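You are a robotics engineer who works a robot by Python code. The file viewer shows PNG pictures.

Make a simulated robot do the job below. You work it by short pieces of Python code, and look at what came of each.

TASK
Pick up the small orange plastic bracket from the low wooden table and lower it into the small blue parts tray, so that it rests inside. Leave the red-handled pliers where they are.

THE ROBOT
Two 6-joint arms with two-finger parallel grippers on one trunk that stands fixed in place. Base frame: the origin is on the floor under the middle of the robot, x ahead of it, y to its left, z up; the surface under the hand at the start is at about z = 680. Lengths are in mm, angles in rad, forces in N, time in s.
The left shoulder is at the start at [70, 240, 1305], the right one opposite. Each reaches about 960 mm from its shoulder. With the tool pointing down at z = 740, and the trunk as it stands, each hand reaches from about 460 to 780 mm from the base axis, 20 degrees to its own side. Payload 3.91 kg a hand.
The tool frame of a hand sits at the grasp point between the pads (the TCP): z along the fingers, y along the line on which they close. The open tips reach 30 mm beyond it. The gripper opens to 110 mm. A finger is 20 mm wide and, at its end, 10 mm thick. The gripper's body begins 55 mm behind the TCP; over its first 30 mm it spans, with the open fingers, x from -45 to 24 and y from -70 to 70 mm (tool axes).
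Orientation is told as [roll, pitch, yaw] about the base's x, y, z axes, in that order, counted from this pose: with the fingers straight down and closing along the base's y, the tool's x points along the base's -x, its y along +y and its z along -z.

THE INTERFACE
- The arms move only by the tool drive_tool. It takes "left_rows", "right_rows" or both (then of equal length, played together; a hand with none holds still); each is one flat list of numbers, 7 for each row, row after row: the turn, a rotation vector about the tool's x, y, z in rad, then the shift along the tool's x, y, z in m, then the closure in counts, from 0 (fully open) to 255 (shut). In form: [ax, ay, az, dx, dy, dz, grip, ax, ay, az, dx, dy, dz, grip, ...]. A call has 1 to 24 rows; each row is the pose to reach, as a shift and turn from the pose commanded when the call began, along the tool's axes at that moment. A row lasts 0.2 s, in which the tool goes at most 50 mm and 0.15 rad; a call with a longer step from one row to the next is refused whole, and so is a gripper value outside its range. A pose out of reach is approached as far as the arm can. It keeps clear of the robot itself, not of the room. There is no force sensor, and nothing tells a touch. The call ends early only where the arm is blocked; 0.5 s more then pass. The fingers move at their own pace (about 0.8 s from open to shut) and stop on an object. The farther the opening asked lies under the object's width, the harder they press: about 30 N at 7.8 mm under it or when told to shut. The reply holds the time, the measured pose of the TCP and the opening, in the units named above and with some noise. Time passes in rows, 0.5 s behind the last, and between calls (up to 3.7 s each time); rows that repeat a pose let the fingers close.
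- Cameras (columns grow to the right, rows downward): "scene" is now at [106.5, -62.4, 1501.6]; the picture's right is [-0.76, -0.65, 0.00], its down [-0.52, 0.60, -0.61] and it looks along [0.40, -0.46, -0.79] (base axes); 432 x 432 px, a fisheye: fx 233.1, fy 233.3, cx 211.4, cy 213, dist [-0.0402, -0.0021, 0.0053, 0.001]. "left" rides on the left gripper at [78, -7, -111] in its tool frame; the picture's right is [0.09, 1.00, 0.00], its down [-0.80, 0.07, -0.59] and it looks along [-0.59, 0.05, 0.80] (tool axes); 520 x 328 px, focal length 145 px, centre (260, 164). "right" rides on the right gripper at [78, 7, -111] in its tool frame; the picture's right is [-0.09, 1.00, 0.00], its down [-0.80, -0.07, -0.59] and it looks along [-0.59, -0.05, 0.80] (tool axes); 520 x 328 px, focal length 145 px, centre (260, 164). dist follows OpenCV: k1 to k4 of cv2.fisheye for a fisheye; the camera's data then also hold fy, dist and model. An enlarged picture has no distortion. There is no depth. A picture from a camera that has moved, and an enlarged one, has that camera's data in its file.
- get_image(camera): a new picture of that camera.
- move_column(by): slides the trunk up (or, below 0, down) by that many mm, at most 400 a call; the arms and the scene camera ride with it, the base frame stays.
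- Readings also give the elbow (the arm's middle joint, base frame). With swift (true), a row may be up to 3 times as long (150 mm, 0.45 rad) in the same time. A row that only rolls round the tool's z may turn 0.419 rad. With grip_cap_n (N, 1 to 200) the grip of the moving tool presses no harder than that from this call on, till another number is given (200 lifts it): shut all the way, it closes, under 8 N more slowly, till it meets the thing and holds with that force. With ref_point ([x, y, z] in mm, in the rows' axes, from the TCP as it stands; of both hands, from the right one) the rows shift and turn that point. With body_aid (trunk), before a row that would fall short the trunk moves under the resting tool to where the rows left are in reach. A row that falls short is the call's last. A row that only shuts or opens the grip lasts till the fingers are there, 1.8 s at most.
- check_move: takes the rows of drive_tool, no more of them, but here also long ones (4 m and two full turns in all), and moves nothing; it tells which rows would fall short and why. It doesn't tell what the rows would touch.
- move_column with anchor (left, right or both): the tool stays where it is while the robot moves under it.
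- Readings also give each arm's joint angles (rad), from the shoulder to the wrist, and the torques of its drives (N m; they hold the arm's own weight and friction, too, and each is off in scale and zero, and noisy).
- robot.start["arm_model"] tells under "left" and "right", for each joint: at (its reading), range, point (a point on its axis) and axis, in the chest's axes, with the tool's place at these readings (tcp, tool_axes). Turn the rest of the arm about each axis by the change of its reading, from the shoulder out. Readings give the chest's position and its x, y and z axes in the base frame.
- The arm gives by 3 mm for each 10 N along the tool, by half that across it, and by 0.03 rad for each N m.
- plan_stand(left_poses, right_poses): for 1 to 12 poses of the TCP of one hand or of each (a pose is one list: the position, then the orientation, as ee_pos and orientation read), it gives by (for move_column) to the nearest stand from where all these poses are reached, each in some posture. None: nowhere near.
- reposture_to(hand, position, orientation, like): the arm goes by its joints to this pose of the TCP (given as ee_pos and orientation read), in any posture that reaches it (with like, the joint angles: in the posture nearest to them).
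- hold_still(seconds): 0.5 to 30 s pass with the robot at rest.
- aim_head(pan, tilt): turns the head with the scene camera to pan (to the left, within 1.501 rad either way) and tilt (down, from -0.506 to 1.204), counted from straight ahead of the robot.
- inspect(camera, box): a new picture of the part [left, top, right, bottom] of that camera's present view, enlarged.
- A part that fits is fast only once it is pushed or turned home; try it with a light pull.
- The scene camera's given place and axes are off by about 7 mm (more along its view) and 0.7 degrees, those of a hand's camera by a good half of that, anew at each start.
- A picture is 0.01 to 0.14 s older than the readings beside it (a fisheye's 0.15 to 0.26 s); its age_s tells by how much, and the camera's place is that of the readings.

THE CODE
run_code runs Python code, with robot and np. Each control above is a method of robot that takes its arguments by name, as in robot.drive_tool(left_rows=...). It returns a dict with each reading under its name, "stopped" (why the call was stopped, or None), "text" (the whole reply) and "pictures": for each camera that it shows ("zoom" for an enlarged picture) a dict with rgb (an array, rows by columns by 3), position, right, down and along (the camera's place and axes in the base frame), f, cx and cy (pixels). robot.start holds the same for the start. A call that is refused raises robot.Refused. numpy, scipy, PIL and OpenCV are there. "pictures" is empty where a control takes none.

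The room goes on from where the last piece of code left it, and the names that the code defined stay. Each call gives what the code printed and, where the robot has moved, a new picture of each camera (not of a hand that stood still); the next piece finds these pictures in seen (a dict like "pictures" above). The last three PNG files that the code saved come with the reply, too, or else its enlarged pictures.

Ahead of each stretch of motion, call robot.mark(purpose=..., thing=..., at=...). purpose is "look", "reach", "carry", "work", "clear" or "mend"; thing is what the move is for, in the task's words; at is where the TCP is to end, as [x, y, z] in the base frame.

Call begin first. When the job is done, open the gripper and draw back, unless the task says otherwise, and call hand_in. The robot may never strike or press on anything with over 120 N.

Request:
begin()

```text
The code runs in /workdir/runs/start0.
t: 0.0
left_ee_pos: [725.4, 239.6, 930.8]
left_orientation: [0.002, 0.001, -0.001]
left_finger_gap: 110.0
left_joint angles: [0.782, 0.0, 0.0, 1.11, 0.0, -1.89, 0.0]
left_joint torques: [26.41, 0.75, -1.14, 9.44, -0.15, 0.22, -0.06]
left_elbow: [374.6, 239.7, 1029.3]
right_ee_pos: [362.5, -408.3, 1011.2]
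right_orientation: [0.002, 0.0, 0.0]
right_finger_gap: 110.0
right_joint angles: [-0.565, 1.965, 0.0, 2.316, 1.408, -0.908, 0.918]
right_joint torques: [8.41, 12.57, -0.01, 0.84, 0.16, 0.02, -0.07]
right_elbow: [171.4, -617.0, 1429.7]
trunk travel left (down, up): [-800.0, 140.0]
chest position: [3.5, -1.7, 1304.8]
chest axes: [[1.0, 0.0002, -0.003], [-0.0002, 1.0, 0.0012], [0.003, -0.0012, 1.0]]
head pan, tilt: [-0.86, 0.913]
at 0 s; pictures: scene, right, left
```

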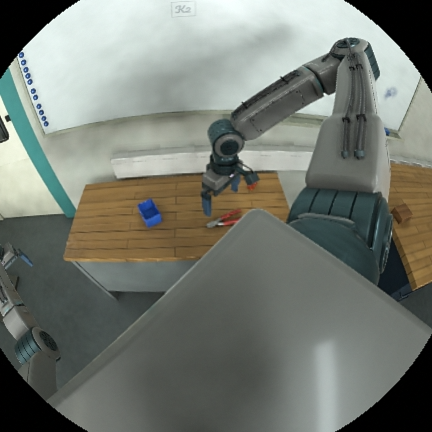

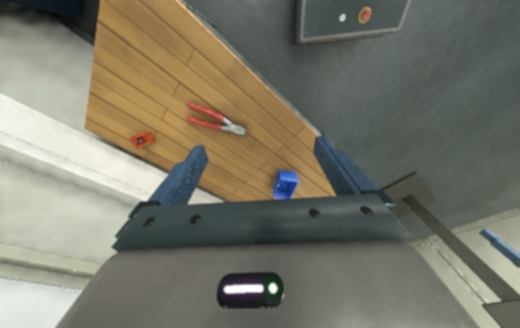

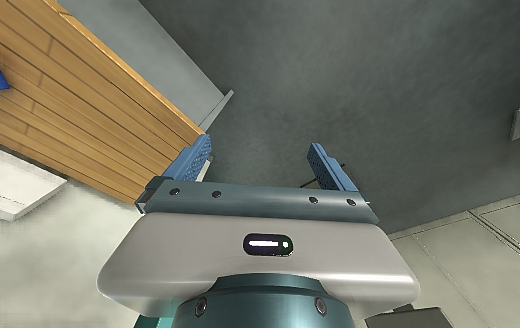

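```python
import numpy as np
from PIL import Image
s=robot.start
print(s.keys())
for k,v in s['pictures'].items():
    print(k,{a:b for a,b in v.items() if a!='rgb'})
print(s['arm_model'])
z1=robot.inspect(camera='right',box=[110,110,180,170])
z2=robot.inspect(camera='scene',box=[190,150,290,250])
z3=robot.inspect(camera='scene',box=[115,180,185,250])
for z in (z1,z2,z3):
    print(z['text'])
    print({a:b for a,b in z['pictures']['zoom'].items() if a!='rgb'}, z['pictures']['zoom']['rgb'].shape)
```

```text
dict_keys(['stopped', 'text', 't', 'left_ee_pos', 'left_orientation', 'left_finger_gap', 'left_joint angles', 'left_joint torques', 'left_elbow', 'right_ee_pos', 'right_orientation', 'right_finger_gap', 'right_joint angles', 'right_joint torques', 'right_elbow', 'trunk travel left (down, up)', 'chest position', 'chest axes', 'head pan, tilt', 'pictures', 'arm_model'])
scene {'position': array([ 106.5,  -62.4, 1501.6]), 'right': array([-0.7586, -0.6516,  0.0015]), 'down': array([-0.5172,  0.6008, -0.6096]), 'along': array([ 0.3963, -0.4631, -0.7927]), 'f': 233.1, 'cx': 211.4, 'cy': 213.0, 'fy': 233.3, 'dist': array([-0.0402, -0.0021,  0.0053,  0.001 ]), 'model': 'fisheye', 'age_s': 0.208}
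right {'position': array([ 283.1, -400.3, 1122.1]), 'right': array([0.0876, 0.9961, 0.0028]), 'down': array([ 0.8006, -0.072 ,  0.5948]), 'along': array([ 0.5927, -0.0498, -0.8038]), 'f': 145.4, 'cx': 260.0, 'cy': 164.0, 'age_s': 0.029}
left {'position': array([ 647.3,  232.7, 1041.5]), 'right': array([-0.0881,  0.9961,  0.0011]), 'down': array([0.8015, 0.0702, 0.5939]), 'along': array([ 0.5915,  0.0531, -0.8046]), 'f': 145.4, 'cx': 260.0, 'cy': 164.0, 'age_s': 0.034}
{'left': {'at': [0.78261, 0.00052, 0.0, 1.10933, 0.00052, -1.89019, -0.00017], 'range': [[-1.15192, 2.96706], [-0.40143, 2.56563], [0.0, 0.0], [0.03491, 2.51327], [-2.86234, 2.86234], [-2.00713, 2.00713], [-3.00197, 3.00197]], 'point': [[66.1, 167.4, 0.7], [66.1, 241.6, 0.6], [153.1, 241.6, -86.4], [370.2, 241.5, -275.1], [485.8, 241.5, -257.4], [717.8, 241.7, -179.4], [718.1, 241.6, -234.4]], 'axis': [[0.0, -1.0, 0.0012], [0.7069, 0.0009, 0.7073], [0.0, 0.0, 0.0], [0.0003, -1.0, 0.0009], [-0.9479, -0.0006, -0.3186], [0.0002, -1.0, 0.0014], [-0.0049, 0.0014, 1.0]], 'slides': [False, False, False, False, False, False, False], 'tcp': [718.8, 241.4, -369.4], 'tool_axes': [[-1.0, 0.0, -0.0049], [0.0, 1.0, -0.0014], [0.0049, -0.0014, -1.0]]}, 'right': {'at': [-0.56549, 1.96489, 0.0, 2.31605, 1.40883, -0.90809, 0.91752], 'range': [[-1.15192, 2.96706], [-0.40143, 2.56563], [0.0, 0.0], [0.03491, 2.51327], [-2.86234, 2.86234], [-2.00713, 2.00713], [-3.00197, 3.00197]], 'point': [[66.1, -164.2, 1.1], [66.1, -238.4, 1.2], [91.3, -351.9, 41.3], [167.0, -616.8, 124.2], [237.1, -558.3, 51.1], [355.3, -405.2, -99.0], [355.6, -405.3, -154.0]], 'axis': [[0.0, -1.0, 0.0012], [-0.8459, 0.0007, 0.5333], [0.0, 0.0, 0.0], [0.4925, 0.3849, 0.7806], [0.4828, 0.6254, -0.613], [0.794, -0.6079, 0.0053], [0.0059, -0.001, -1.0]], 'slides':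 [False, False, False, False, False, False, False], 'tcp': [356.4, -405.4, -289.0], 'tool_axes': [[-1.0, 0.0001, -0.0059], [0.0001, 1.0, -0.001], [0.0059, -0.001, -1.0]]}}
5.47 times; it has an f, cx and cy of its own
{'position': array([ 283.1, -400.3, 1122.1]), 'right': array([0.0876, 0.9961, 0.0028]), 'down': array([ 0.8006, -0.072 ,  0.5948]), 'along': array([ 0.5927, -0.0498, -0.8038]), 'f': 795.1, 'cx': 888.7, 'cy': 295.2, 'age_s': 0.029} (328, 520, 3)
4.05 times; it has an f, cx and cy of its own
{'position': array([ 106.5,  -62.4, 1501.6]), 'right': array([-0.7586, -0.6516,  0.0015]), 'down': array([-0.5172,  0.6008, -0.6096]), 'along': array([ 0.3963, -0.4631, -0.7927]), 'f': 943.8, 'cx': 89.0, 'cy': 274.0, 'age_s': 0.208} (432, 432, 3)
5.55 times; it has an f, cx and cy of its own
{'position': array([ 106.5,  -62.4, 1501.6]), 'right': array([-0.7586, -0.6516,  0.0015]), 'down': array([-0.5172,  0.6008, -0.6096]), 'along': array([ 0.3963, -0.4631, -0.7927]), 'f': 1294.3, 'cx': 578.8, 'cy': 203.8, 'age_s': 0.208} (432, 432, 3)
at 0 s; pictures: 002_zoom.png, 003_zoom.png, 004_zoom.png
```

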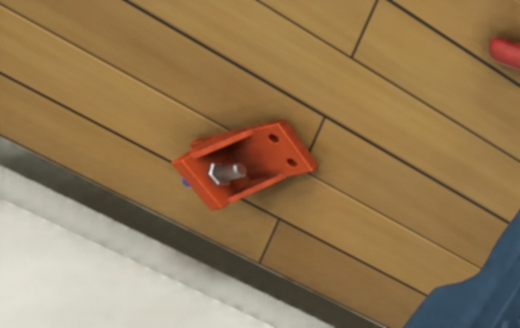

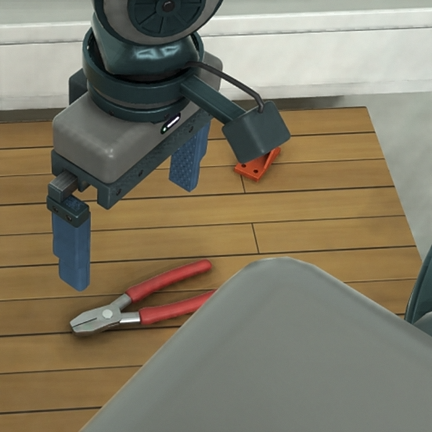

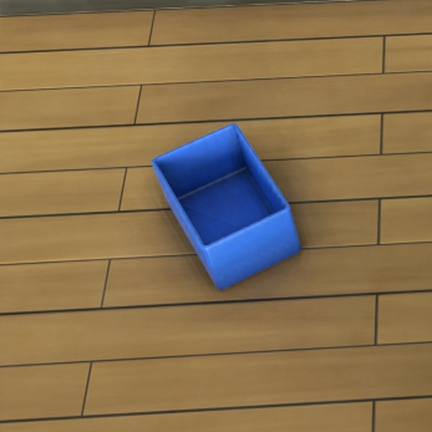

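```python
import cv2
def ray(p,u,v):
    if p.get('model')=='fisheye':
        K=np.array([[p['f'],0,p['cx']],[0,p['fy'],p['cy']],[0,0,1]])
        x,y=cv2.fisheye.undistortPoints(np.array([[[u,v]]],float),K,np.array(p['dist']))[0,0]
    else:
        x=(u-p['cx'])/p['f'];y=(v-p['cy'])/p['f']
    d=p['along']+x*p['right']+y*p['down']
    return np.array(p['position']),d/np.linalg.norm(d)
def onz(p,u,v,z):
    o,d=ray(p,u,v);return o+d*(z-o[2])/d[2]
def tri(*rs):
    A=np.zeros((3,3));b=np.zeros(3)
    for o,d in rs:
        M=np.eye(3)-np.outer(d,d);A+=M;b+=M@o
    x=np.linalg.solve(A,b)
    return x,[np.linalg.norm(np.cross(x-o,d)) for o,d in rs]
def proj(p,X):
    d=np.array(X)-p['position']
    return np.array([p['cx']+p['f']*(d@p['right'])/(d@p['along']),p['cy']+p['f']*(d@p['down'])/(d@p['along'])])
np.set_printoptions(precision=1,suppress=True)
def up(p,name,k=2,box=None):
    im=Image.fromarray(p['rgb'])
    if box: im=im.crop(box)
    im.resize((im.width*k,im.height*k),Image.BICUBIC).save(name)
B1=z1['pictures']['zoom'];S1=z2['pictures']['zoom'];S2=z3['pictures']['zoom']
z4=robot.inspect(camera='right',box=[255,160,320,210]);T1=z4['pictures']['zoom']
z5=robot.inspect(camera='right',box=[175,90,260,145]);P1=z5['pictures']['zoom']
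z6=robot.inspect(camera='scene',box=[232,168,272,208]);S3=z6['pictures']['zoom']
up(B1,'a.png',3,(140,90,350,240));up(T1,'b.png',2);up(S3,'c.png',2)
print(onz(B1,245,165,680),onz(S2,240,240,680))
```

```text
[ 474.3 -813.5  680. ] [ 695.1 -342.   680. ]
at 0 s; pictures: a.png, b.png, c.png
```

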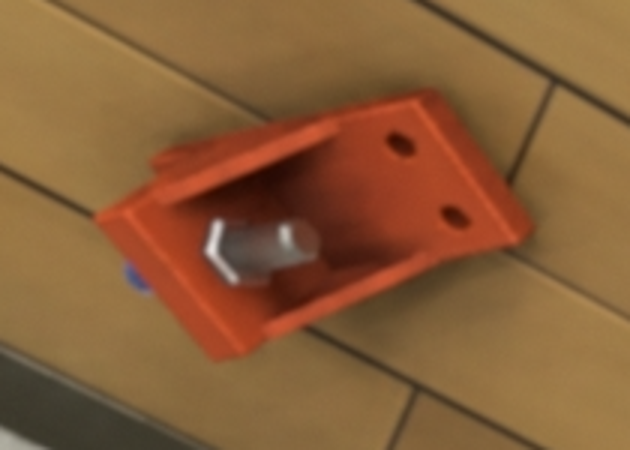

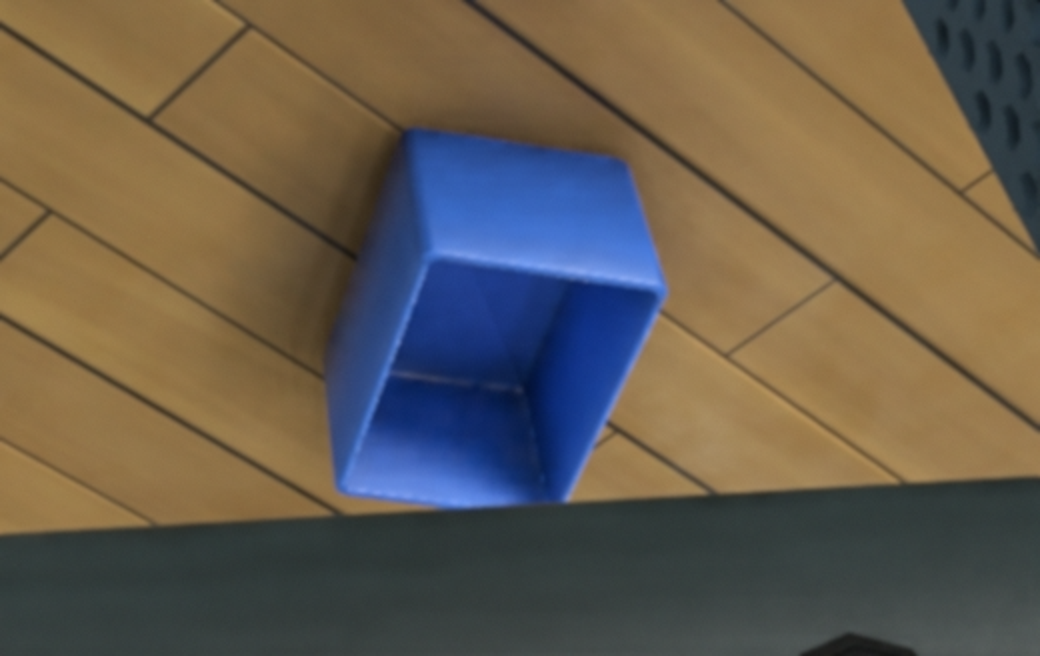

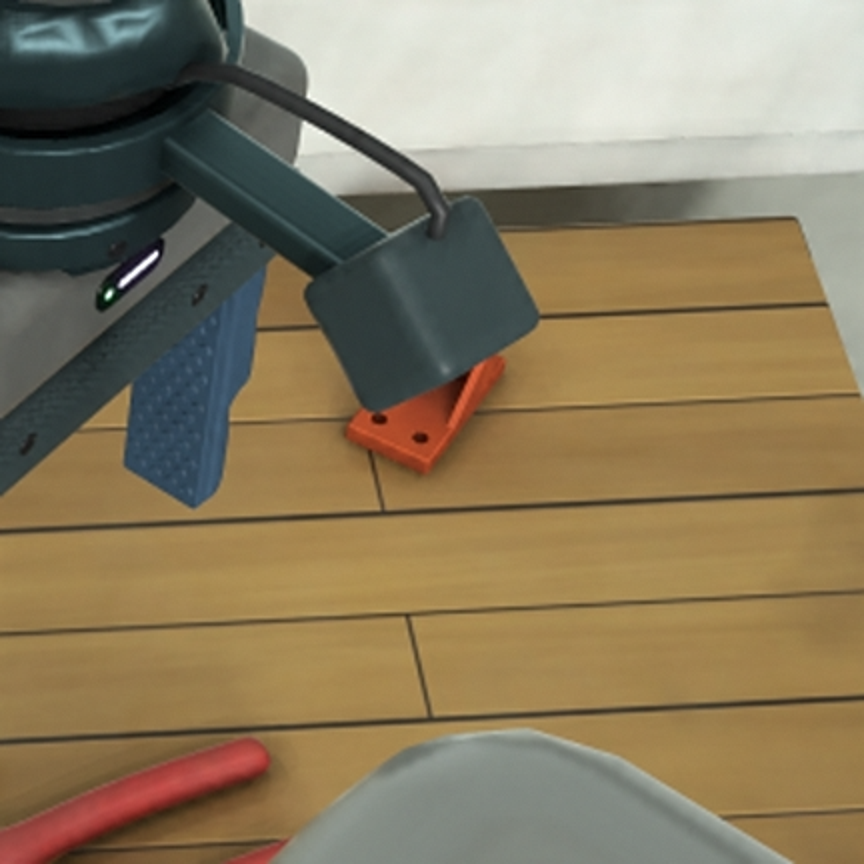

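```python
def b1(u,v): return ray(B1,140+(u+.5)/3-.5,90+(v+.5)/3-.5)
def h(p,u,v): return ray(p,(u+.5)/2-.5,(v+.5)/2-.5)
print('holes',tri(b1(401,144),h(S3,420,438)),tri(b1(455,217),h(S3,379,418)))
print('T joint',tri(b1(553,83),h(S3,384,511)))
for a,b in [((430,254),(289,206)),((666,290),(205,247)),((565,503),(153,160)),((338,490),(236,124)),((406,130),(301,250)),((625,160),(221,290))]:
    print(tri(h(T1,*a),ray(S2,*b)))
up(P1,'a.png',2)
up(s['pictures']['right'],'b.png',2)
up(s['pictures']['scene'],'c.png',3)
```

```text
holes (array([ 372.9, -598.8,  895.6]), [np.float64(0.583394821859949), np.float64(0.5833948218599884)]) (array([ 321.8, -477.2, 1033.1]), [np.float64(0.30508655662561684), np.float64(0.3050865566255433)])
T joint (array([ 398.4, -640.4,  816.3]), [np.float64(1.4132500366784368), np.float64(1.4132500366783944)])
(array([ 636.5, -359.3,  749.2]), [np.float64(4.8352054764971895), np.float64(4.835205476497187)])
(array([ 654.3, -295.8,  749.7]), [np.float64(4.315403734399942), np.float64(4.315403734399961)])
(array([ 744.8, -320.3,  748.2]), [np.float64(7.165086786730678), np.float64(7.165086786730408)])
(array([ 730.7, -386.9,  746.2]), [np.float64(4.159990291722318), np.float64(4.159990291722226)])
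(array([ 637.4, -359.5,  694.4]), [np.float64(4.082955830085007), np.float64(4.082955830085006)])
(array([ 654.6, -295.7,  694.7]), [np.float64(4.353230602691544), np.float64(4.3532306026914815)])
at 0 s; pictures: a.png, b.png, c.png
```

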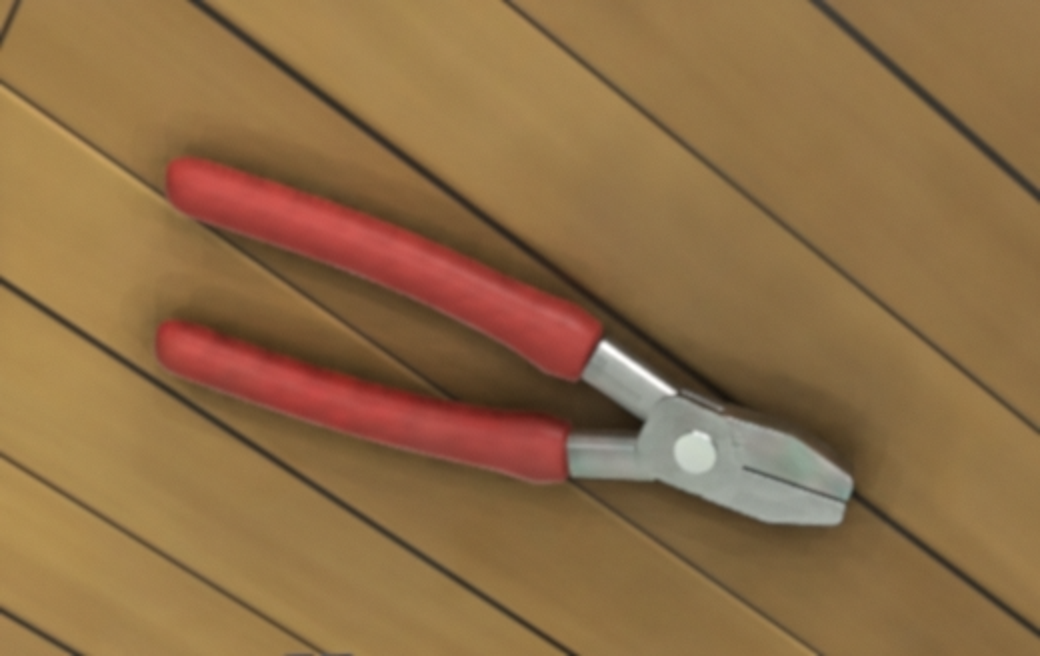

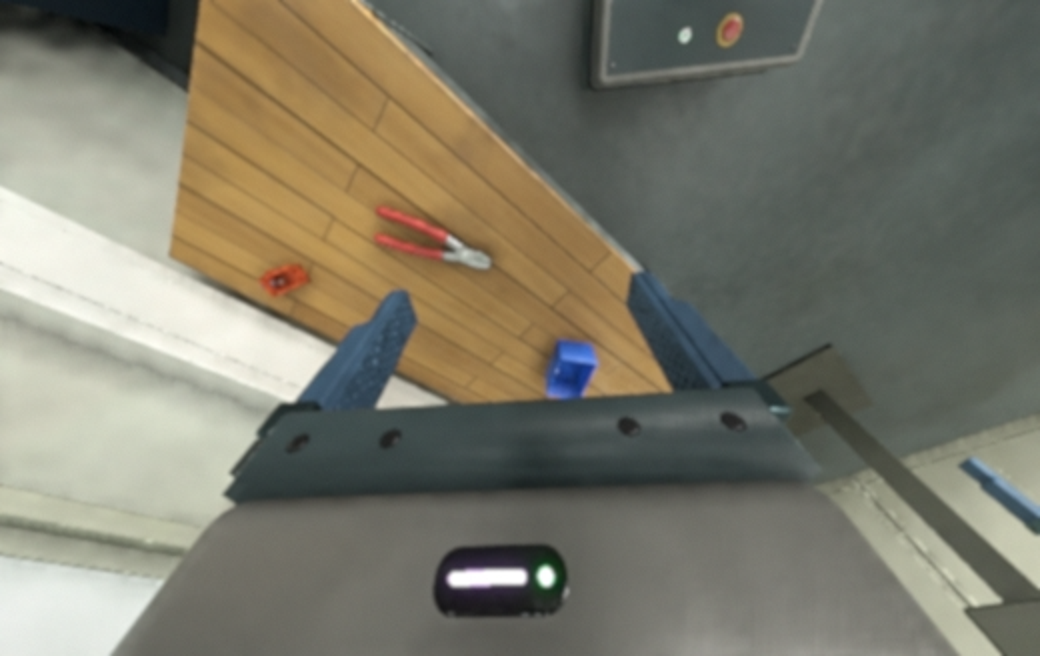

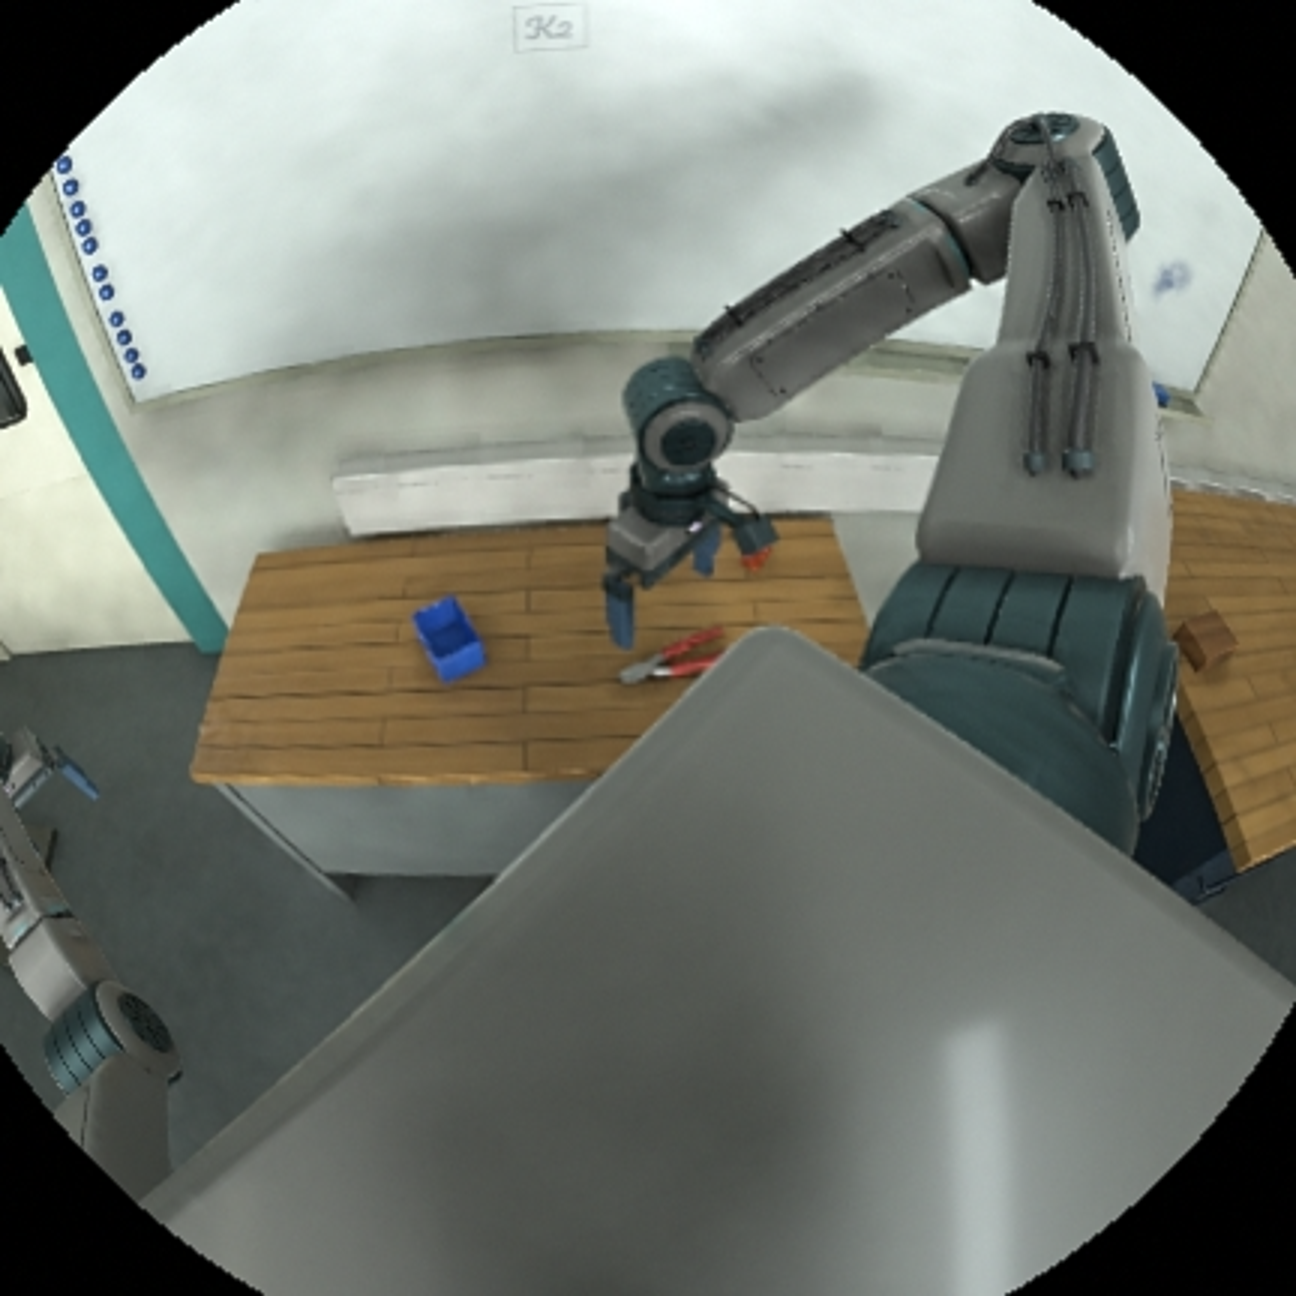

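```python
def oz(r,z): o,d=r; return o+d*(z-o[2])/d[2]
for z in (680,690):
    print('z',z)
    print(' base front bottom', oz(b1(437,90),z),oz(b1(537,232),z))
    print(' base front top', oz(b1(420,99),z+6),oz(b1(519,244),z+6))
    print(' base rear', oz(b1(150,163),z+6))
    print(' holes',oz(b1(401,144),z+6),oz(b1(455,217),z+6))
    print(' scene holes',oz(h(S3,420,438),z+6),oz(h(S3,379,418),z+6))
    print(' scene corners',oz(h(S3,426,463),z+6),oz(h(S3,347,430),z+6),oz(h(S3,504,360),z+6))
    for hh in (30,40,50):
        print('  top',hh,oz(b1(97,217),z+hh),oz(b1(216,360),z+hh),oz(b1(125,210),z+hh),oz(b1(243,353),z+hh))
print('pliers',tri(h(P1,695,452),ray(S1,107,314)),tri(h(P1,160,340),ray(S1,211,265)))
```

```text
z 680
 base front bottom [ 447.9 -772.9  680. ] [ 479.6 -769.2  680. ]
 base front top [ 447.2 -772.1  686. ] [ 479.2 -769.2  686. ]
 base rear [ 455.5 -832.8  686. ]
 holes [ 456. -781.  686.] [ 472.2 -778.9  686. ]
 scene holes [ 465.  -785.3  686. ] [ 481.4 -783.9  686. ]
 scene corners [ 456.7 -776.8  686. ] [ 486.6 -771.9  686. ] [ 464.2 -836.5  686. ]
  top 30 [ 455.8 -825.9  710. ] [ 487.7 -821.9  710. ] [ 454.9 -819.7  710. ] [ 486.6 -815.6  710. ]
  top 40 [ 451.6 -815.6  720. ] [ 482.7 -811.7  720. ] [ 450.7 -809.5  720. ] [ 481.7 -805.6  720. ]
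  top 50 [ 447.4 -805.2  730. ] [ 477.8 -801.4  730. ] [ 446.5 -799.3  730. ] [ 476.8 -795.5  730. ]
z 690
 base front bottom [ 444.2 -764.4  690. ] [ 475.2 -760.8  690. ]
 base front top [ 443.5 -763.6  696. ] [ 474.7 -760.7  696. ]
 base rear [ 451.5 -822.9  696. ]
 holes [ 452.  -772.3  696. ] [ 467.9 -770.2  696. ]
 scene holes [ 460.7 -776.4  696. ] [ 476.8 -775.1  696. ]
 scene corners [ 452.4 -768.   696. ] [ 481.9 -763.2  696. ] [ 459.8 -827.   696. ]
  top 30 [ 451.6 -815.6  720. ] [ 482.7 -811.7  720. ] [ 450.7 -809.5  720. ] [ 481.7 -805.6  720. ]
  top 40 [ 447.4 -805.2  730. ] [ 477.8 -801.4  730. ] [ 446.5 -799.3  730. ] [ 476.8 -795.5  730. ]
  top 50 [ 443.2 -794.9  740. ] [ 472.8 -791.2  740. ] [ 442.3 -789.1  740. ] [ 471.8 -785.4  740. ]
pliers (array([ 449.2, -495.9,  712.9]), [np.float64(3.820597079277936), np.float64(3.820597079277808)]) (array([ 405.6, -612.2,  720.7]), [np.float64(1.9640163422580983), np.float64(1.9640163422581192)])
at 0 s; pictures: none, as the robot has not moved
```

```python
sc=s['pictures']['scene']
for n,uv in dict(fl=(192,775),bl=(258,553),br=(831,518),f2=(600,778)).items():
    print(n,onz(sc,uv[0]/3,uv[1]/3,680))
z7=robot.inspect(camera='scene',box=[192,168,242,218]);F1=z7['pictures']['zoom']
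up(F1,'a.png',2)
z8=robot.inspect(camera='left',box=[130,125,230,215]);F2=z8['pictures']['zoom']
up(F2,'b.png',2)
z9=robot.inspect(camera='scene',box=[130,192,170,232]);S4=z9['pictures']['zoom']
up(S4,'c.png',2)
yg=np.radians(-82.2);yp=np.radians(-15.7)
poses=[[467,-803,714,0,0,yg],[467,-803,830,0,0,yg],[692,-340,830,0,0,yp],[692,-340,715,0,0,yp]]
r=robot.plan_stand(right_poses=poses);print(r['text'])
```

```text
fl [855.4  91.1 680. ]
bl [1185.5 -235.7  680. ]
br [ 427.9 -980.8  680. ]
f2 [ 402.2 -340.1  680. ]
by: None
at 0 s; pictures: scene, a.png, b.png, c.png
```

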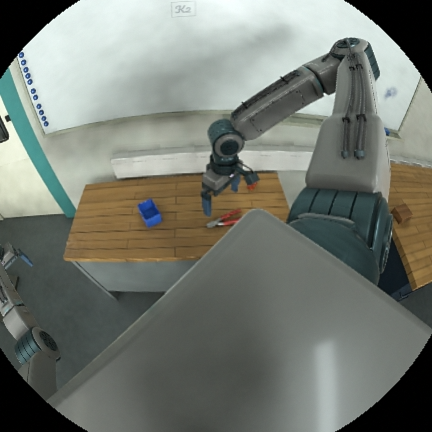

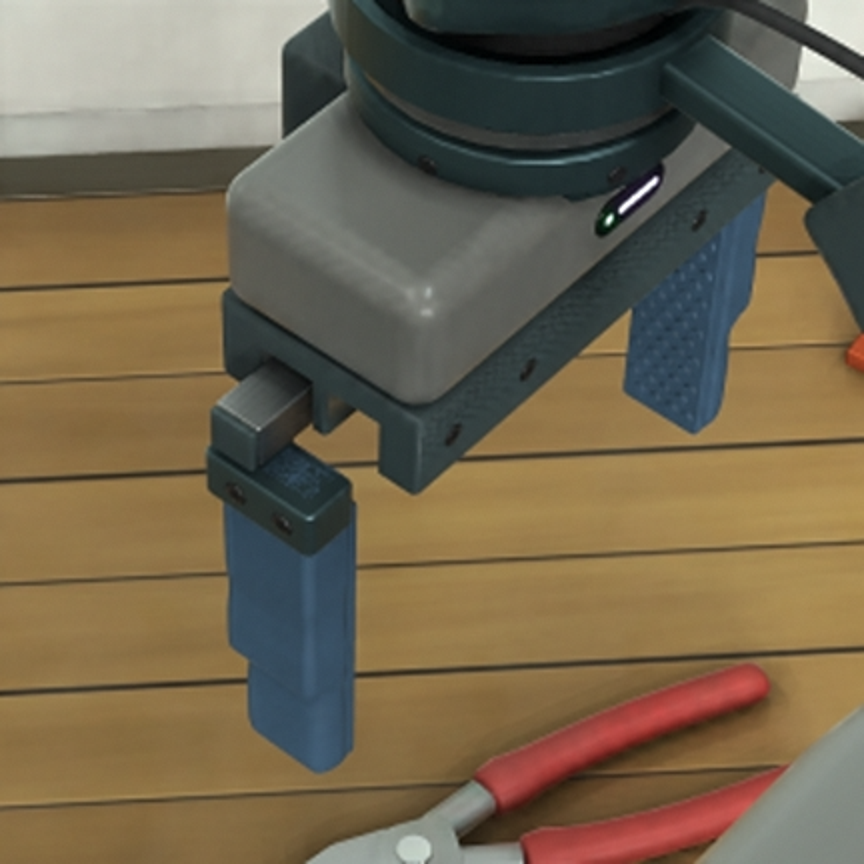

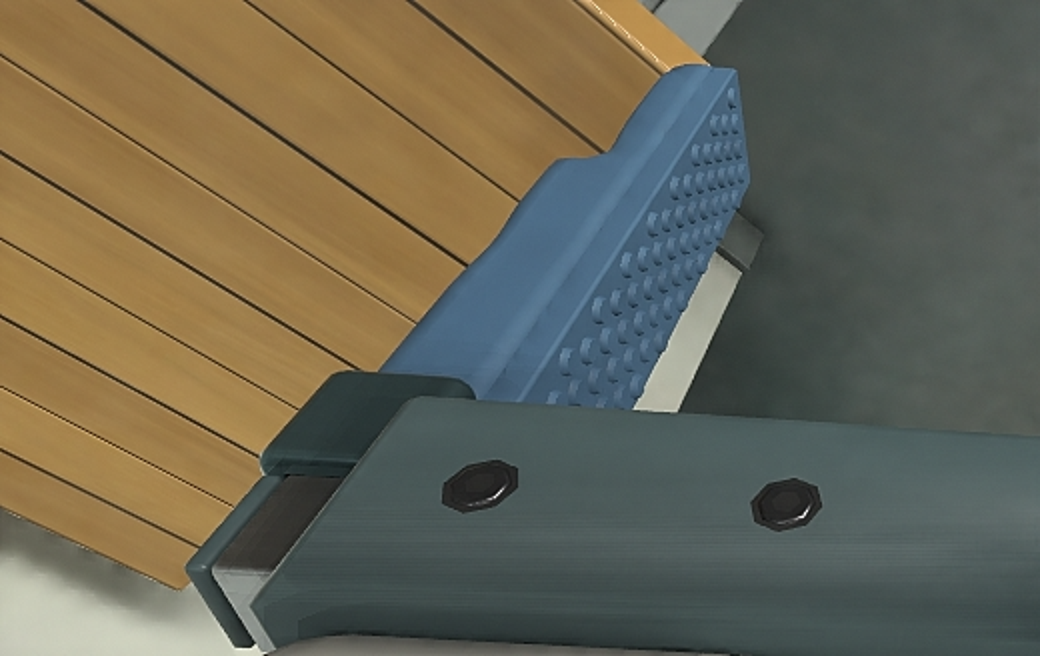

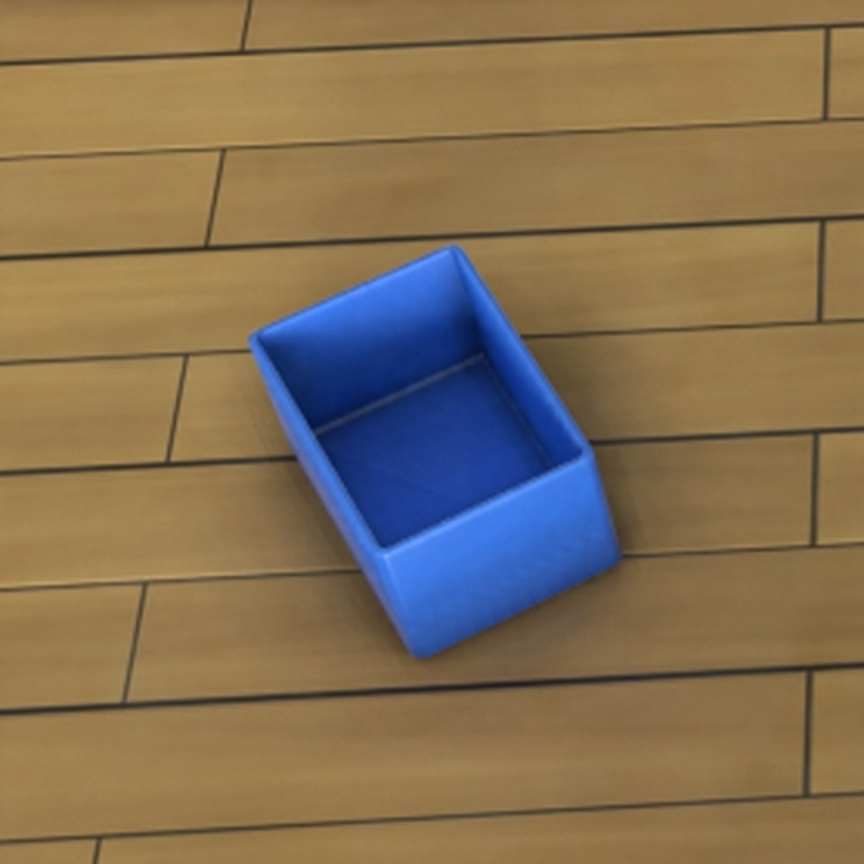

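```python
from scipy.spatial.transform import Rotation as Ro
R0=np.diag([-1.,1,-1])
def Rof(rpy): return Ro.from_euler('xyz',rpy).as_matrix()@R0
def rpyof(R): return Ro.from_matrix(R@R0.T).as_euler('xyz')
for p in poses:
    print(p,robot.plan_stand(right_poses=[p])['text'].split('\n')[0])
# finger profile from left camera
RL=Rof(s['left_orientation']);pL=np.array(s['left_ee_pos'])
def tool_on_x(r,R,p,x):
    o,d=r;o=R.T@(o-p);d=R.T@d;return o+d*(x-o[0])/d[0]
for uv in [(737,70),(675,68),(607,153),(556,161),(520,205),(490,248),(378,372),(520,402)]:
    print(uv,tool_on_x(h(F2,*uv),RL,pL,10),tool_on_x(h(F2,*uv),RL,pL,8))
```

```text
[467, -803, 714, 0, 0, np.float64(-1.4346606451393389)] by: -400.0
[467, -803, 830, 0, 0, np.float64(-1.4346606451393389)] by: -200.0
[692, -340, 830, 0, 0, np.float64(-0.27401669256310973)] by: -100.0
[692, -340, 715, 0, 0, np.float64(-0.27401669256310973)] by: -200.0
(737, 70) [ 10.  -52.2  26.1] [  8.  -53.5  30.1]
(675, 68) [ 10.  -60.4  25.2] [  8.  -62.   29.2]
(607, 153) [ 10.  -60.8   1.3] [  8.  -62.4   4.6]
(556, 161) [ 10.  -65.7  -1.4] [  8.  -67.4   1.8]
(520, 205) [ 10.  -65.6 -11.1] [  8.  -67.4  -8.2]
(490, 248) [ 10.  -65.1 -19.4] [  8.  -66.8 -16.7]
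(378, 372) [ 10.  -65.9 -39.1] [  8.  -67.6 -37. ]
(520, 402) [ 10.  -52.4 -41.7] [  8.  -53.7 -39.7]
at 0 s; pictures: scene
```

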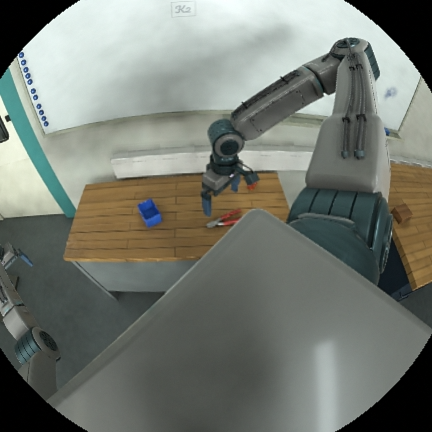

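```python
from scipy.optimize import least_squares
am=s['arm_model']['right']
q0=np.array(am['at']);PT=np.array(am['point']);AX=np.array(am['axis']);RG=np.array(am['range'])
C0=np.array(s['chest position']);CA=np.array(s['chest axes']).T
def fk(q,dz=0):
    R=np.eye(3);t=np.zeros(3);pts=[]
    for i in range(7):
        pts.append(R@PT[i]+t)
        if i==2: continue
        Ri=Ro.from_rotvec(AX[i]/np.linalg.norm(AX[i])*(q[i]-q0[i])).as_matrix()
        t=t+R@(PT[i]-Ri@PT[i]);R=R@Ri
    c=C0+[0,0,dz]
    return CA@(R@np.array(am['tcp'])+t)+c,CA@R@np.array(am['tool_axes']).T,[CA@p+c for p in pts]
idx=[0,1,3,4,5,6]
def ik(p,R,qi,dz=0):
    def f(x):
        q=np.zeros(7);q[idx]=x;pp,RR,_=fk(q,dz)
        return np.r_[pp-p,300*Ro.from_matrix(RR@R.T).as_rotvec()]
    r=least_squares(f,np.clip(qi[idx],RG[idx,0]+1e-3,RG[idx,1]-1e-3),bounds=(RG[idx,0],RG[idx,1]))
    q=np.zeros(7);q[idx]=r.x;return q,np.linalg.norm(r.fun)
np.set_printoptions(precision=2,suppress=True)
print(fk(np.array(s['right_joint angles']))[0])
from scipy.spatial.transform import Slerp
def path(p0,R0_,p1,R1,n):
    sl=Slerp([0,1],Ro.from_matrix([R0_,R1]))
    return [(p0+(p1-p0)*t,sl(t).as_matrix()) for t in np.linspace(0,1,n+1)[1:]]
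for dz in (-150,-200,-250,-300):
    print('dz',dz)
    q=q0.copy();p=np.array(s['right_ee_pos'])+[0,0,dz];R=Rof(s['right_orientation'])
    for P in [[467,-803,800,0,0,yg],[467,-803,720,0,0,yg],[467,-803,800,0,0,yg],[692,-340,800,0,0,yp],[692,-340,720,0,0,yp]]:
        em=0
        for pp,RR in path(p,R,np.array(P[:3],float),Rof(P[3:]),8):
            q,e=ik(pp,RR,q,dz);em=max(em,e)
        p,R=pp,RR
        print('  ',P[:3],q,round(em,1),'elbow',fk(q,dz)[2][3].round())
```

```text
[ 359.39 -406.77 1014.4 ]
dz -150
   [467, -803, 800] [ 0.43  1.06  0.    0.92  0.92 -1.63  0.87] 10.6 elbow [ 170. -598.  982.]
   [467, -803, 720] [ 0.45  0.96  0.    0.75  0.83 -1.49  0.79] 0.0 elbow [ 190. -576.  953.]
   [467, -803, 800] [ 0.43  1.06  0.    0.92  0.92 -1.63  0.87] 0.0 elbow [ 170. -598.  982.]
   [692, -340, 800] [ 0.73  0.18  0.    1.23  0.15 -1.97  0.21] 0.0 elbow [ 353. -315.  869.]
   [692, -340, 720] [ 0.67  0.17  0.    1.11  0.14 -1.79  0.2 ] 0.0 elbow [ 337. -310.  852.]
dz -200
   [467, -803, 800] [ 0.45  1.11  0.    0.98  0.96 -1.71  0.91] 15.7 elbow [ 166. -608.  951.]
   [467, -803, 720] [ 0.43  1.02  0.    0.86  0.89 -1.58  0.85] 0.0 elbow [ 176. -590.  920.]
   [467, -803, 800] [ 0.45  1.11  0.    0.98  0.96 -1.71  0.91] 0.0 elbow [ 166. -608.  951.]
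   [692, -340, 800] [ 0.78  0.19  0.    1.26  0.16 -2.01  0.21] 23.6 elbow [ 367. -318.  834.]
   [692, -340, 720] [ 0.7   0.18  0.    1.19  0.14 -1.9   0.2 ] 12.7 elbow [ 346. -313.  811.]
dz -250
   [467, -803, 800] [ 0.5   1.15  0.    1.02  0.96 -1.8   0.92] 20.1 elbow [ 167. -615.  920.]
   [467, -803, 720] [ 0.43  1.08  0.    0.95  0.94 -1.66  0.89] 0.0 elbow [ 168. -602.  890.]
   [467, -803, 800] [ 0.5   1.15  0.    1.02  0.96 -1.8   0.92] 0.0 elbow [ 167. -615.  920.]
   [692, -340, 800] [ 0.84  0.2   0.    1.24  0.16 -2.01  0.21] 51.1 elbow [ 384. -321.  803.]
   [692, -340, 720] [ 0.75  0.19  0.    1.26  0.15 -2.01  0.21] 40.3 elbow [ 359. -316.  774.]
dz -300
   [467, -803, 800] [-0.68  1.97  0.    1.04  2.25 -1.18  0.9 ] 23.6 elbow [ 185. -618. 1117.]
   [467, -803, 720] [-0.94  2.01  0.    1.    2.45 -1.    0.81] 0.0 elbow [ 222. -611. 1092.]
   [467, -803, 800] [-0.68  1.97  0.    1.04  2.25 -1.18  0.9 ] 0.0 elbow [ 185. -618. 1117.]
   [692, -340, 800] [-0.76  2.57  0.    1.65  2.82 -0.59  0.1 ] 139.8 elbow [ 322. -463. 1241.]
   [692, -340, 720] [-0.9   2.57  0.    1.64  2.86 -0.46  0.04] 144.7 elbow [ 351. -463. 1204.]
at 0 s; pictures: none, as the robot has not moved
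```

```python
rng=np.random.default_rng(0)
def allik(p,R,dz,n=14):
    out=[]
    for k in range(n):
        qi=rng.uniform(RG[:,0],RG[:,1]+1e-9)
        q,e=ik(np.array(p,float),R,qi,dz)
        if e<0.5 and not any(np.abs(q-o).max()<0.05 for o in out): out.append(q)
    return out
for dz in (-50,-100,-150,-200):
    print('dz',dz)
    for P in [[467,-803,720,0,0,yg],[692,-340,720,0,0,yp],[692,-340,800,0,0,yp]]:
        print('  ',P[:3],[o.round(2).tolist() for o in allik(P[:3],Rof(P[3:]),dz)])
def rows_to(pc,Rc,wps):
    out=[]
    for p,R,g in wps:
        out+=list(Ro.from_matrix(Rc.T@R).as_rotvec())+list(Rc.T@(np.array(p)-pc)/1000)+[g]
    return [float(x) for x in out]
pc=np.array(s['right_ee_pos']);Rc=Rof(s['right_orientation'])
w=[(p,R,100) for p,R in path(pc,Rc,np.array([460,-760,900.]),Rof([0,0,yg]),12)]
print(robot.check_move(right_rows=rows_to(pc,Rc,w))['text'])
```

```text
dz -50
   [467, -803, 720] [[0.74, 0.82, 0.0, 0.17, -2.52, 1.18, -2.61], [0.75, 0.82, 0.0, 0.16, 0.62, -1.17, 0.53]]
   [692, -340, 720] [[0.67, 0.15, 0.0, 0.85, 0.12, -1.52, 0.17]]
   [692, -340, 800] [[0.67, 0.17, 0.0, 1.07, 0.13, -1.74, 0.19]]
dz -100
   [467, -803, 720] [[0.52, 0.89, 0.0, 0.58, 0.76, -1.38, 0.71], [0.52, 0.89, 0.0, 0.58, -2.38, 1.38, -2.43]]
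   [692, -340, 720] [[0.66, 0.16, 0.0, 1.0, 0.13, -1.66, 0.19]]
   [692, -340, 800] [[0.69, 0.18, 0.0, 1.16, 0.14, -1.86, 0.2]]
dz -150
   [467, -803, 720] [[0.45, 0.96, 0.0, 0.75, 0.83, -1.49, 0.79], [0.45, 0.96, 0.0, 0.75, -2.31, 1.49, -2.35]]
   [692, -340, 720] [[0.67, 0.17, 0.0, 1.11, 0.14, -1.79, 0.2]]
   [692, -340, 800] [[0.73, 0.18, 0.0, 1.23, 0.15, -1.97, 0.21]]
dz -200
   [467, -803, 720] [[0.43, 1.02, 0.0, 0.87, -2.25, 1.58, -2.29], [0.43, 1.02, 0.0, 0.86, 0.89, -1.58, 0.85]]
   [692, -340, 720] [[0.7, 0.18, 0.0, 1.19, 0.14, -1.9, 0.2]]
   [692, -340, 800] []
right hand would fall short: row 3, 4, 5, 6, 7 (row 3: the arm can't take that pose from this posture; short by 34.0 mm and 0.122 rad; another posture of the arm reaches the last pose; with body_aid the robot looks for a place from which the rows are in reach)
at 0 s; pictures: scene
```

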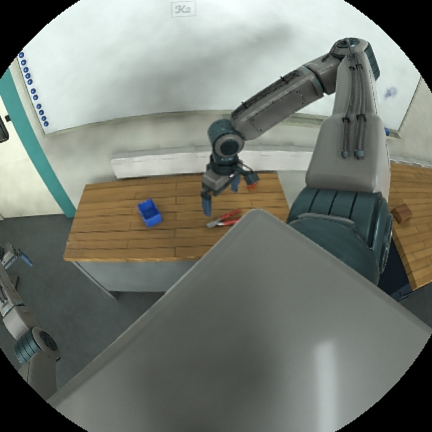

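```python
lc=s['pictures']['left']
print('duct',tri(ray(sc,333/3,478/3),ray(lc,13,221)),tri(ray(sc,352/3,535/3),ray(lc,66,181)))
print('table bl',tri(ray(sc,258/3,553/3),h(F2,178,589)))
dz=-110
qg,e=ik(np.array([464,-785,835.]),Rof([0,0,yg]),np.array([0.43,1.06,0,0.92,0.92,-1.63,0.87]),dz);print(qg,e)
for t in np.linspace(0,1,9):
    p,R,pts=fk(q0+(qg-q0)*t,dz);print(p.round(),R[:,2],pts[3].round(),pts[5].round(), round(pts[5][:2]@[.7,-.713]))
# mirrored dry run with left arm
def mir(P): return np.array([P[0],-P[1],P[2]-dz]),Rof([0,0,-P[5]])
w=[]
p,R=pL,RL
for P,n in [([467,-803,830,0,0,yg],6),([467,-803,712,0,0,yg],2),([467,-803,810,0,0,yg],2),([692,-340,810,0,0,yp],6),([692,-340,715,0,0,yp],2),([692,-340,840,0,0,yp],2)]:
    p1,R1=mir(P);w+=[(a,b,0) for a,b in path(p,R,p1,R1,n)];p,R=p1,R1
print(robot.check_move(left_rows=rows_to(pL,RL,w))['text'])
```

```text
duct (array([1054.31, -389.53,  819.48]), [np.float64(0.7108065078409062), np.float64(0.7108065078406475)]) (array([1041.08, -382.97,  688.7 ]), [np.float64(6.301341083777523), np.float64(6.3013410837774355)])
table bl (array([1181.61, -236.31,  673.27]), [np.float64(7.747227092519647), np.float64(7.74722709251956)])
[ 0.34  1.08  0.    1.01  0.98 -1.62  0.95] 2.628866806480809e-13
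[ 359. -407.  904.] [ 0.  0. -1.] [ 171. -619. 1318.] [ 359. -407. 1094.] 541
[ 422. -476.  921.] [ 0.13 -0.09 -0.99] [ 138. -634. 1290.] [ 396. -460. 1108.] 605
[ 463. -550.  940.] [ 0.21 -0.17 -0.96] [ 112. -644. 1255.] [ 423. -518. 1123.] 665
[ 485. -623.  954.] [ 0.24 -0.24 -0.94] [  95. -649. 1216.] [ 438. -578. 1132.] 719
[ 490. -689.  956.] [ 0.23 -0.28 -0.93] [  87. -650. 1173.] [ 446. -637. 1134.] 766
[ 484. -742.  944.] [ 0.19 -0.27 -0.94] [  90. -645. 1130.] [ 448. -690. 1123.] 805
[ 474. -777.  918.] [ 0.13 -0.23 -0.97] [ 102. -635. 1089.] [ 449. -735. 1101.] 838
[ 466. -792.  879.] [ 0.07 -0.13 -0.99] [ 124. -620. 1051.] [ 453. -767. 1067.] 864
[ 464. -785.  835.] [ 0.  0. -1.] [ 154. -601. 1019.] [ 464. -785. 1025.] 885
every row is in reach
at 0 s; pictures: scene
```

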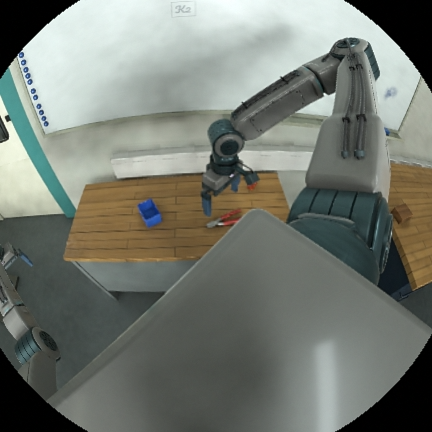

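```python
robot.mark(purpose='reach',thing='small orange plastic bracket',at=[464,-790,830])
r=robot.move_column(by=-110);print(r['text'])
r=robot.reposture_to(hand='right',position=[464,-790,830],orientation=[0,0,float(yg)],like=[float(x) for x in qg]);print(r['text'])
```

```text
t: 2.0
left_ee_pos: [725.0, 240.3, 820.8]
left_orientation: [0.002, 0.001, -0.001]
left_finger_gap: 110.0
left_joint angles: [0.785, 0.0, 0.0, 1.103, 0.0, -1.887, 0.0]
left_joint torques: [26.53, 0.94, -0.53, 8.06, -0.24, 0.36, -0.07]
left_elbow: [371.9, 241.2, 919.7]
right_ee_pos: [363.0, -407.6, 903.1]
right_orientation: [0.003, 0.0, 0.0]
right_finger_gap: 110.0
right_joint angles: [-0.569, 1.967, 0.0, 2.314, 1.408, -0.904, 0.918]
right_joint torques: [8.6, 12.25, -0.01, 0.5, 0.21, -0.05, -0.05]
right_elbow: [172.5, -617.9, 1316.6]
trunk travel left (down, up): [-690.0, 250.0]
chest position: [3.2, -1.0, 1196.2]
chest axes: [[1.0, 0.0, -0.0028], [0.0, 1.0, 0.0011], [0.0028, -0.0011, 1.0]]
head pan, tilt: [-0.86, 0.913]
t: 5.7
left_ee_pos: [725.0, 240.1, 820.3]
left_orientation: [0.002, 0.001, -0.001]
left_finger_gap: 110.0
left_joint angles: [0.784, 0.0, 0.0, 1.101, 0.0, -1.885, 0.0]
left_joint torques: [26.99, 1.3, -0.96, 9.02, -0.2, 0.24, 0.02]
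left_elbow: [372.1, 243.2, 919.7]
right_ee_pos: [464.3, -789.3, 830.6]
right_orientation: [0.001, 0.005, -1.432]
right_finger_gap: 110.0
right_joint angles: [0.339, 1.079, 0.0, 0.997, 0.988, -1.606, 0.932]
right_joint torques: [9.65, 21.99, 0.09, 4.76, 0.23, 0.0, -0.04]
right_elbow: [151.3, -603.5, 1020.5]
trunk travel left (down, up): [-690.0, 250.0]
chest position: [3.3, -1.9, 1195.9]
chest axes: [[1.0, 0.0, -0.003], [0.0, 1.0, 0.0018], [0.003, -0.0018, 1.0]]
head pan, tilt: [-0.86, 0.913]
at 6 s; pictures: scene, right, left
```

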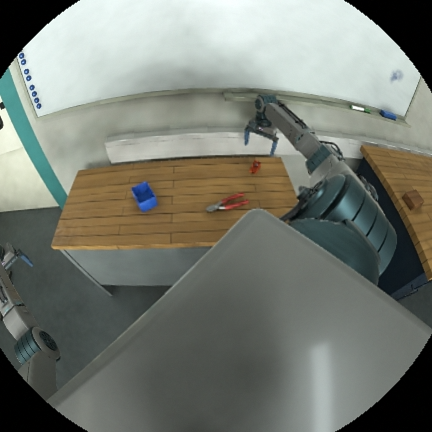

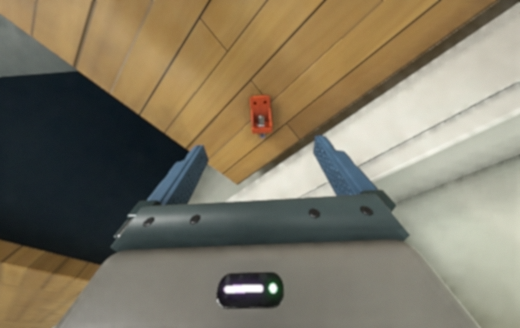

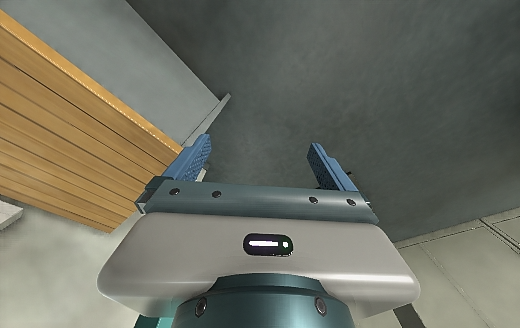

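```python
st1=r
B2=robot.inspect(camera='right',box=[222,90,302,144])['pictures']['zoom']
S5=robot.inspect(camera='scene',box=[236,148,276,188])['pictures']['zoom']
S6=robot.inspect(camera='scene',box=[124,176,164,216])['pictures']['zoom']
up(B2,'a.png',3,(150,0,370,328));up(S5,'b.png',5,(140,130,290,290));up(S6,'c.png',4,(100,100,340,340))
for p in (B2,S5,S6): print({a:b for a,b in p.items() if a!='rgb'})
```

```text
{'position': array([ 459.9, -711.2,  940.7]), 'right': array([1.  , 0.05, 0.  ]), 'down': array([ 0.04, -0.81,  0.59]), 'along': array([ 0.03, -0.59, -0.81]), 'f': 883.4, 'cx': 247.9, 'cy': 449.5, 'age_s': 0.036}
{'position': array([ 106.2,  -63.1, 1393.5]), 'right': array([-0.76, -0.65,  0.  ]), 'down': array([-0.52,  0.6 , -0.61]), 'along': array([ 0.4 , -0.46, -0.79]), 'f': 1611.6, 'cx': -107.5, 'cy': 541.9, 'age_s': 0.182}
{'position': array([ 106.2,  -63.1, 1393.5]), 'right': array([-0.76, -0.65,  0.  ]), 'down': array([-0.52,  0.6 , -0.61]), 'along': array([ 0.4 , -0.46, -0.79]), 'f': 1611.6, 'cx': 704.5, 'cy': 341.2, 'age_s': 0.182}
at 6 s; pictures: a.png, b.png, c.png
```

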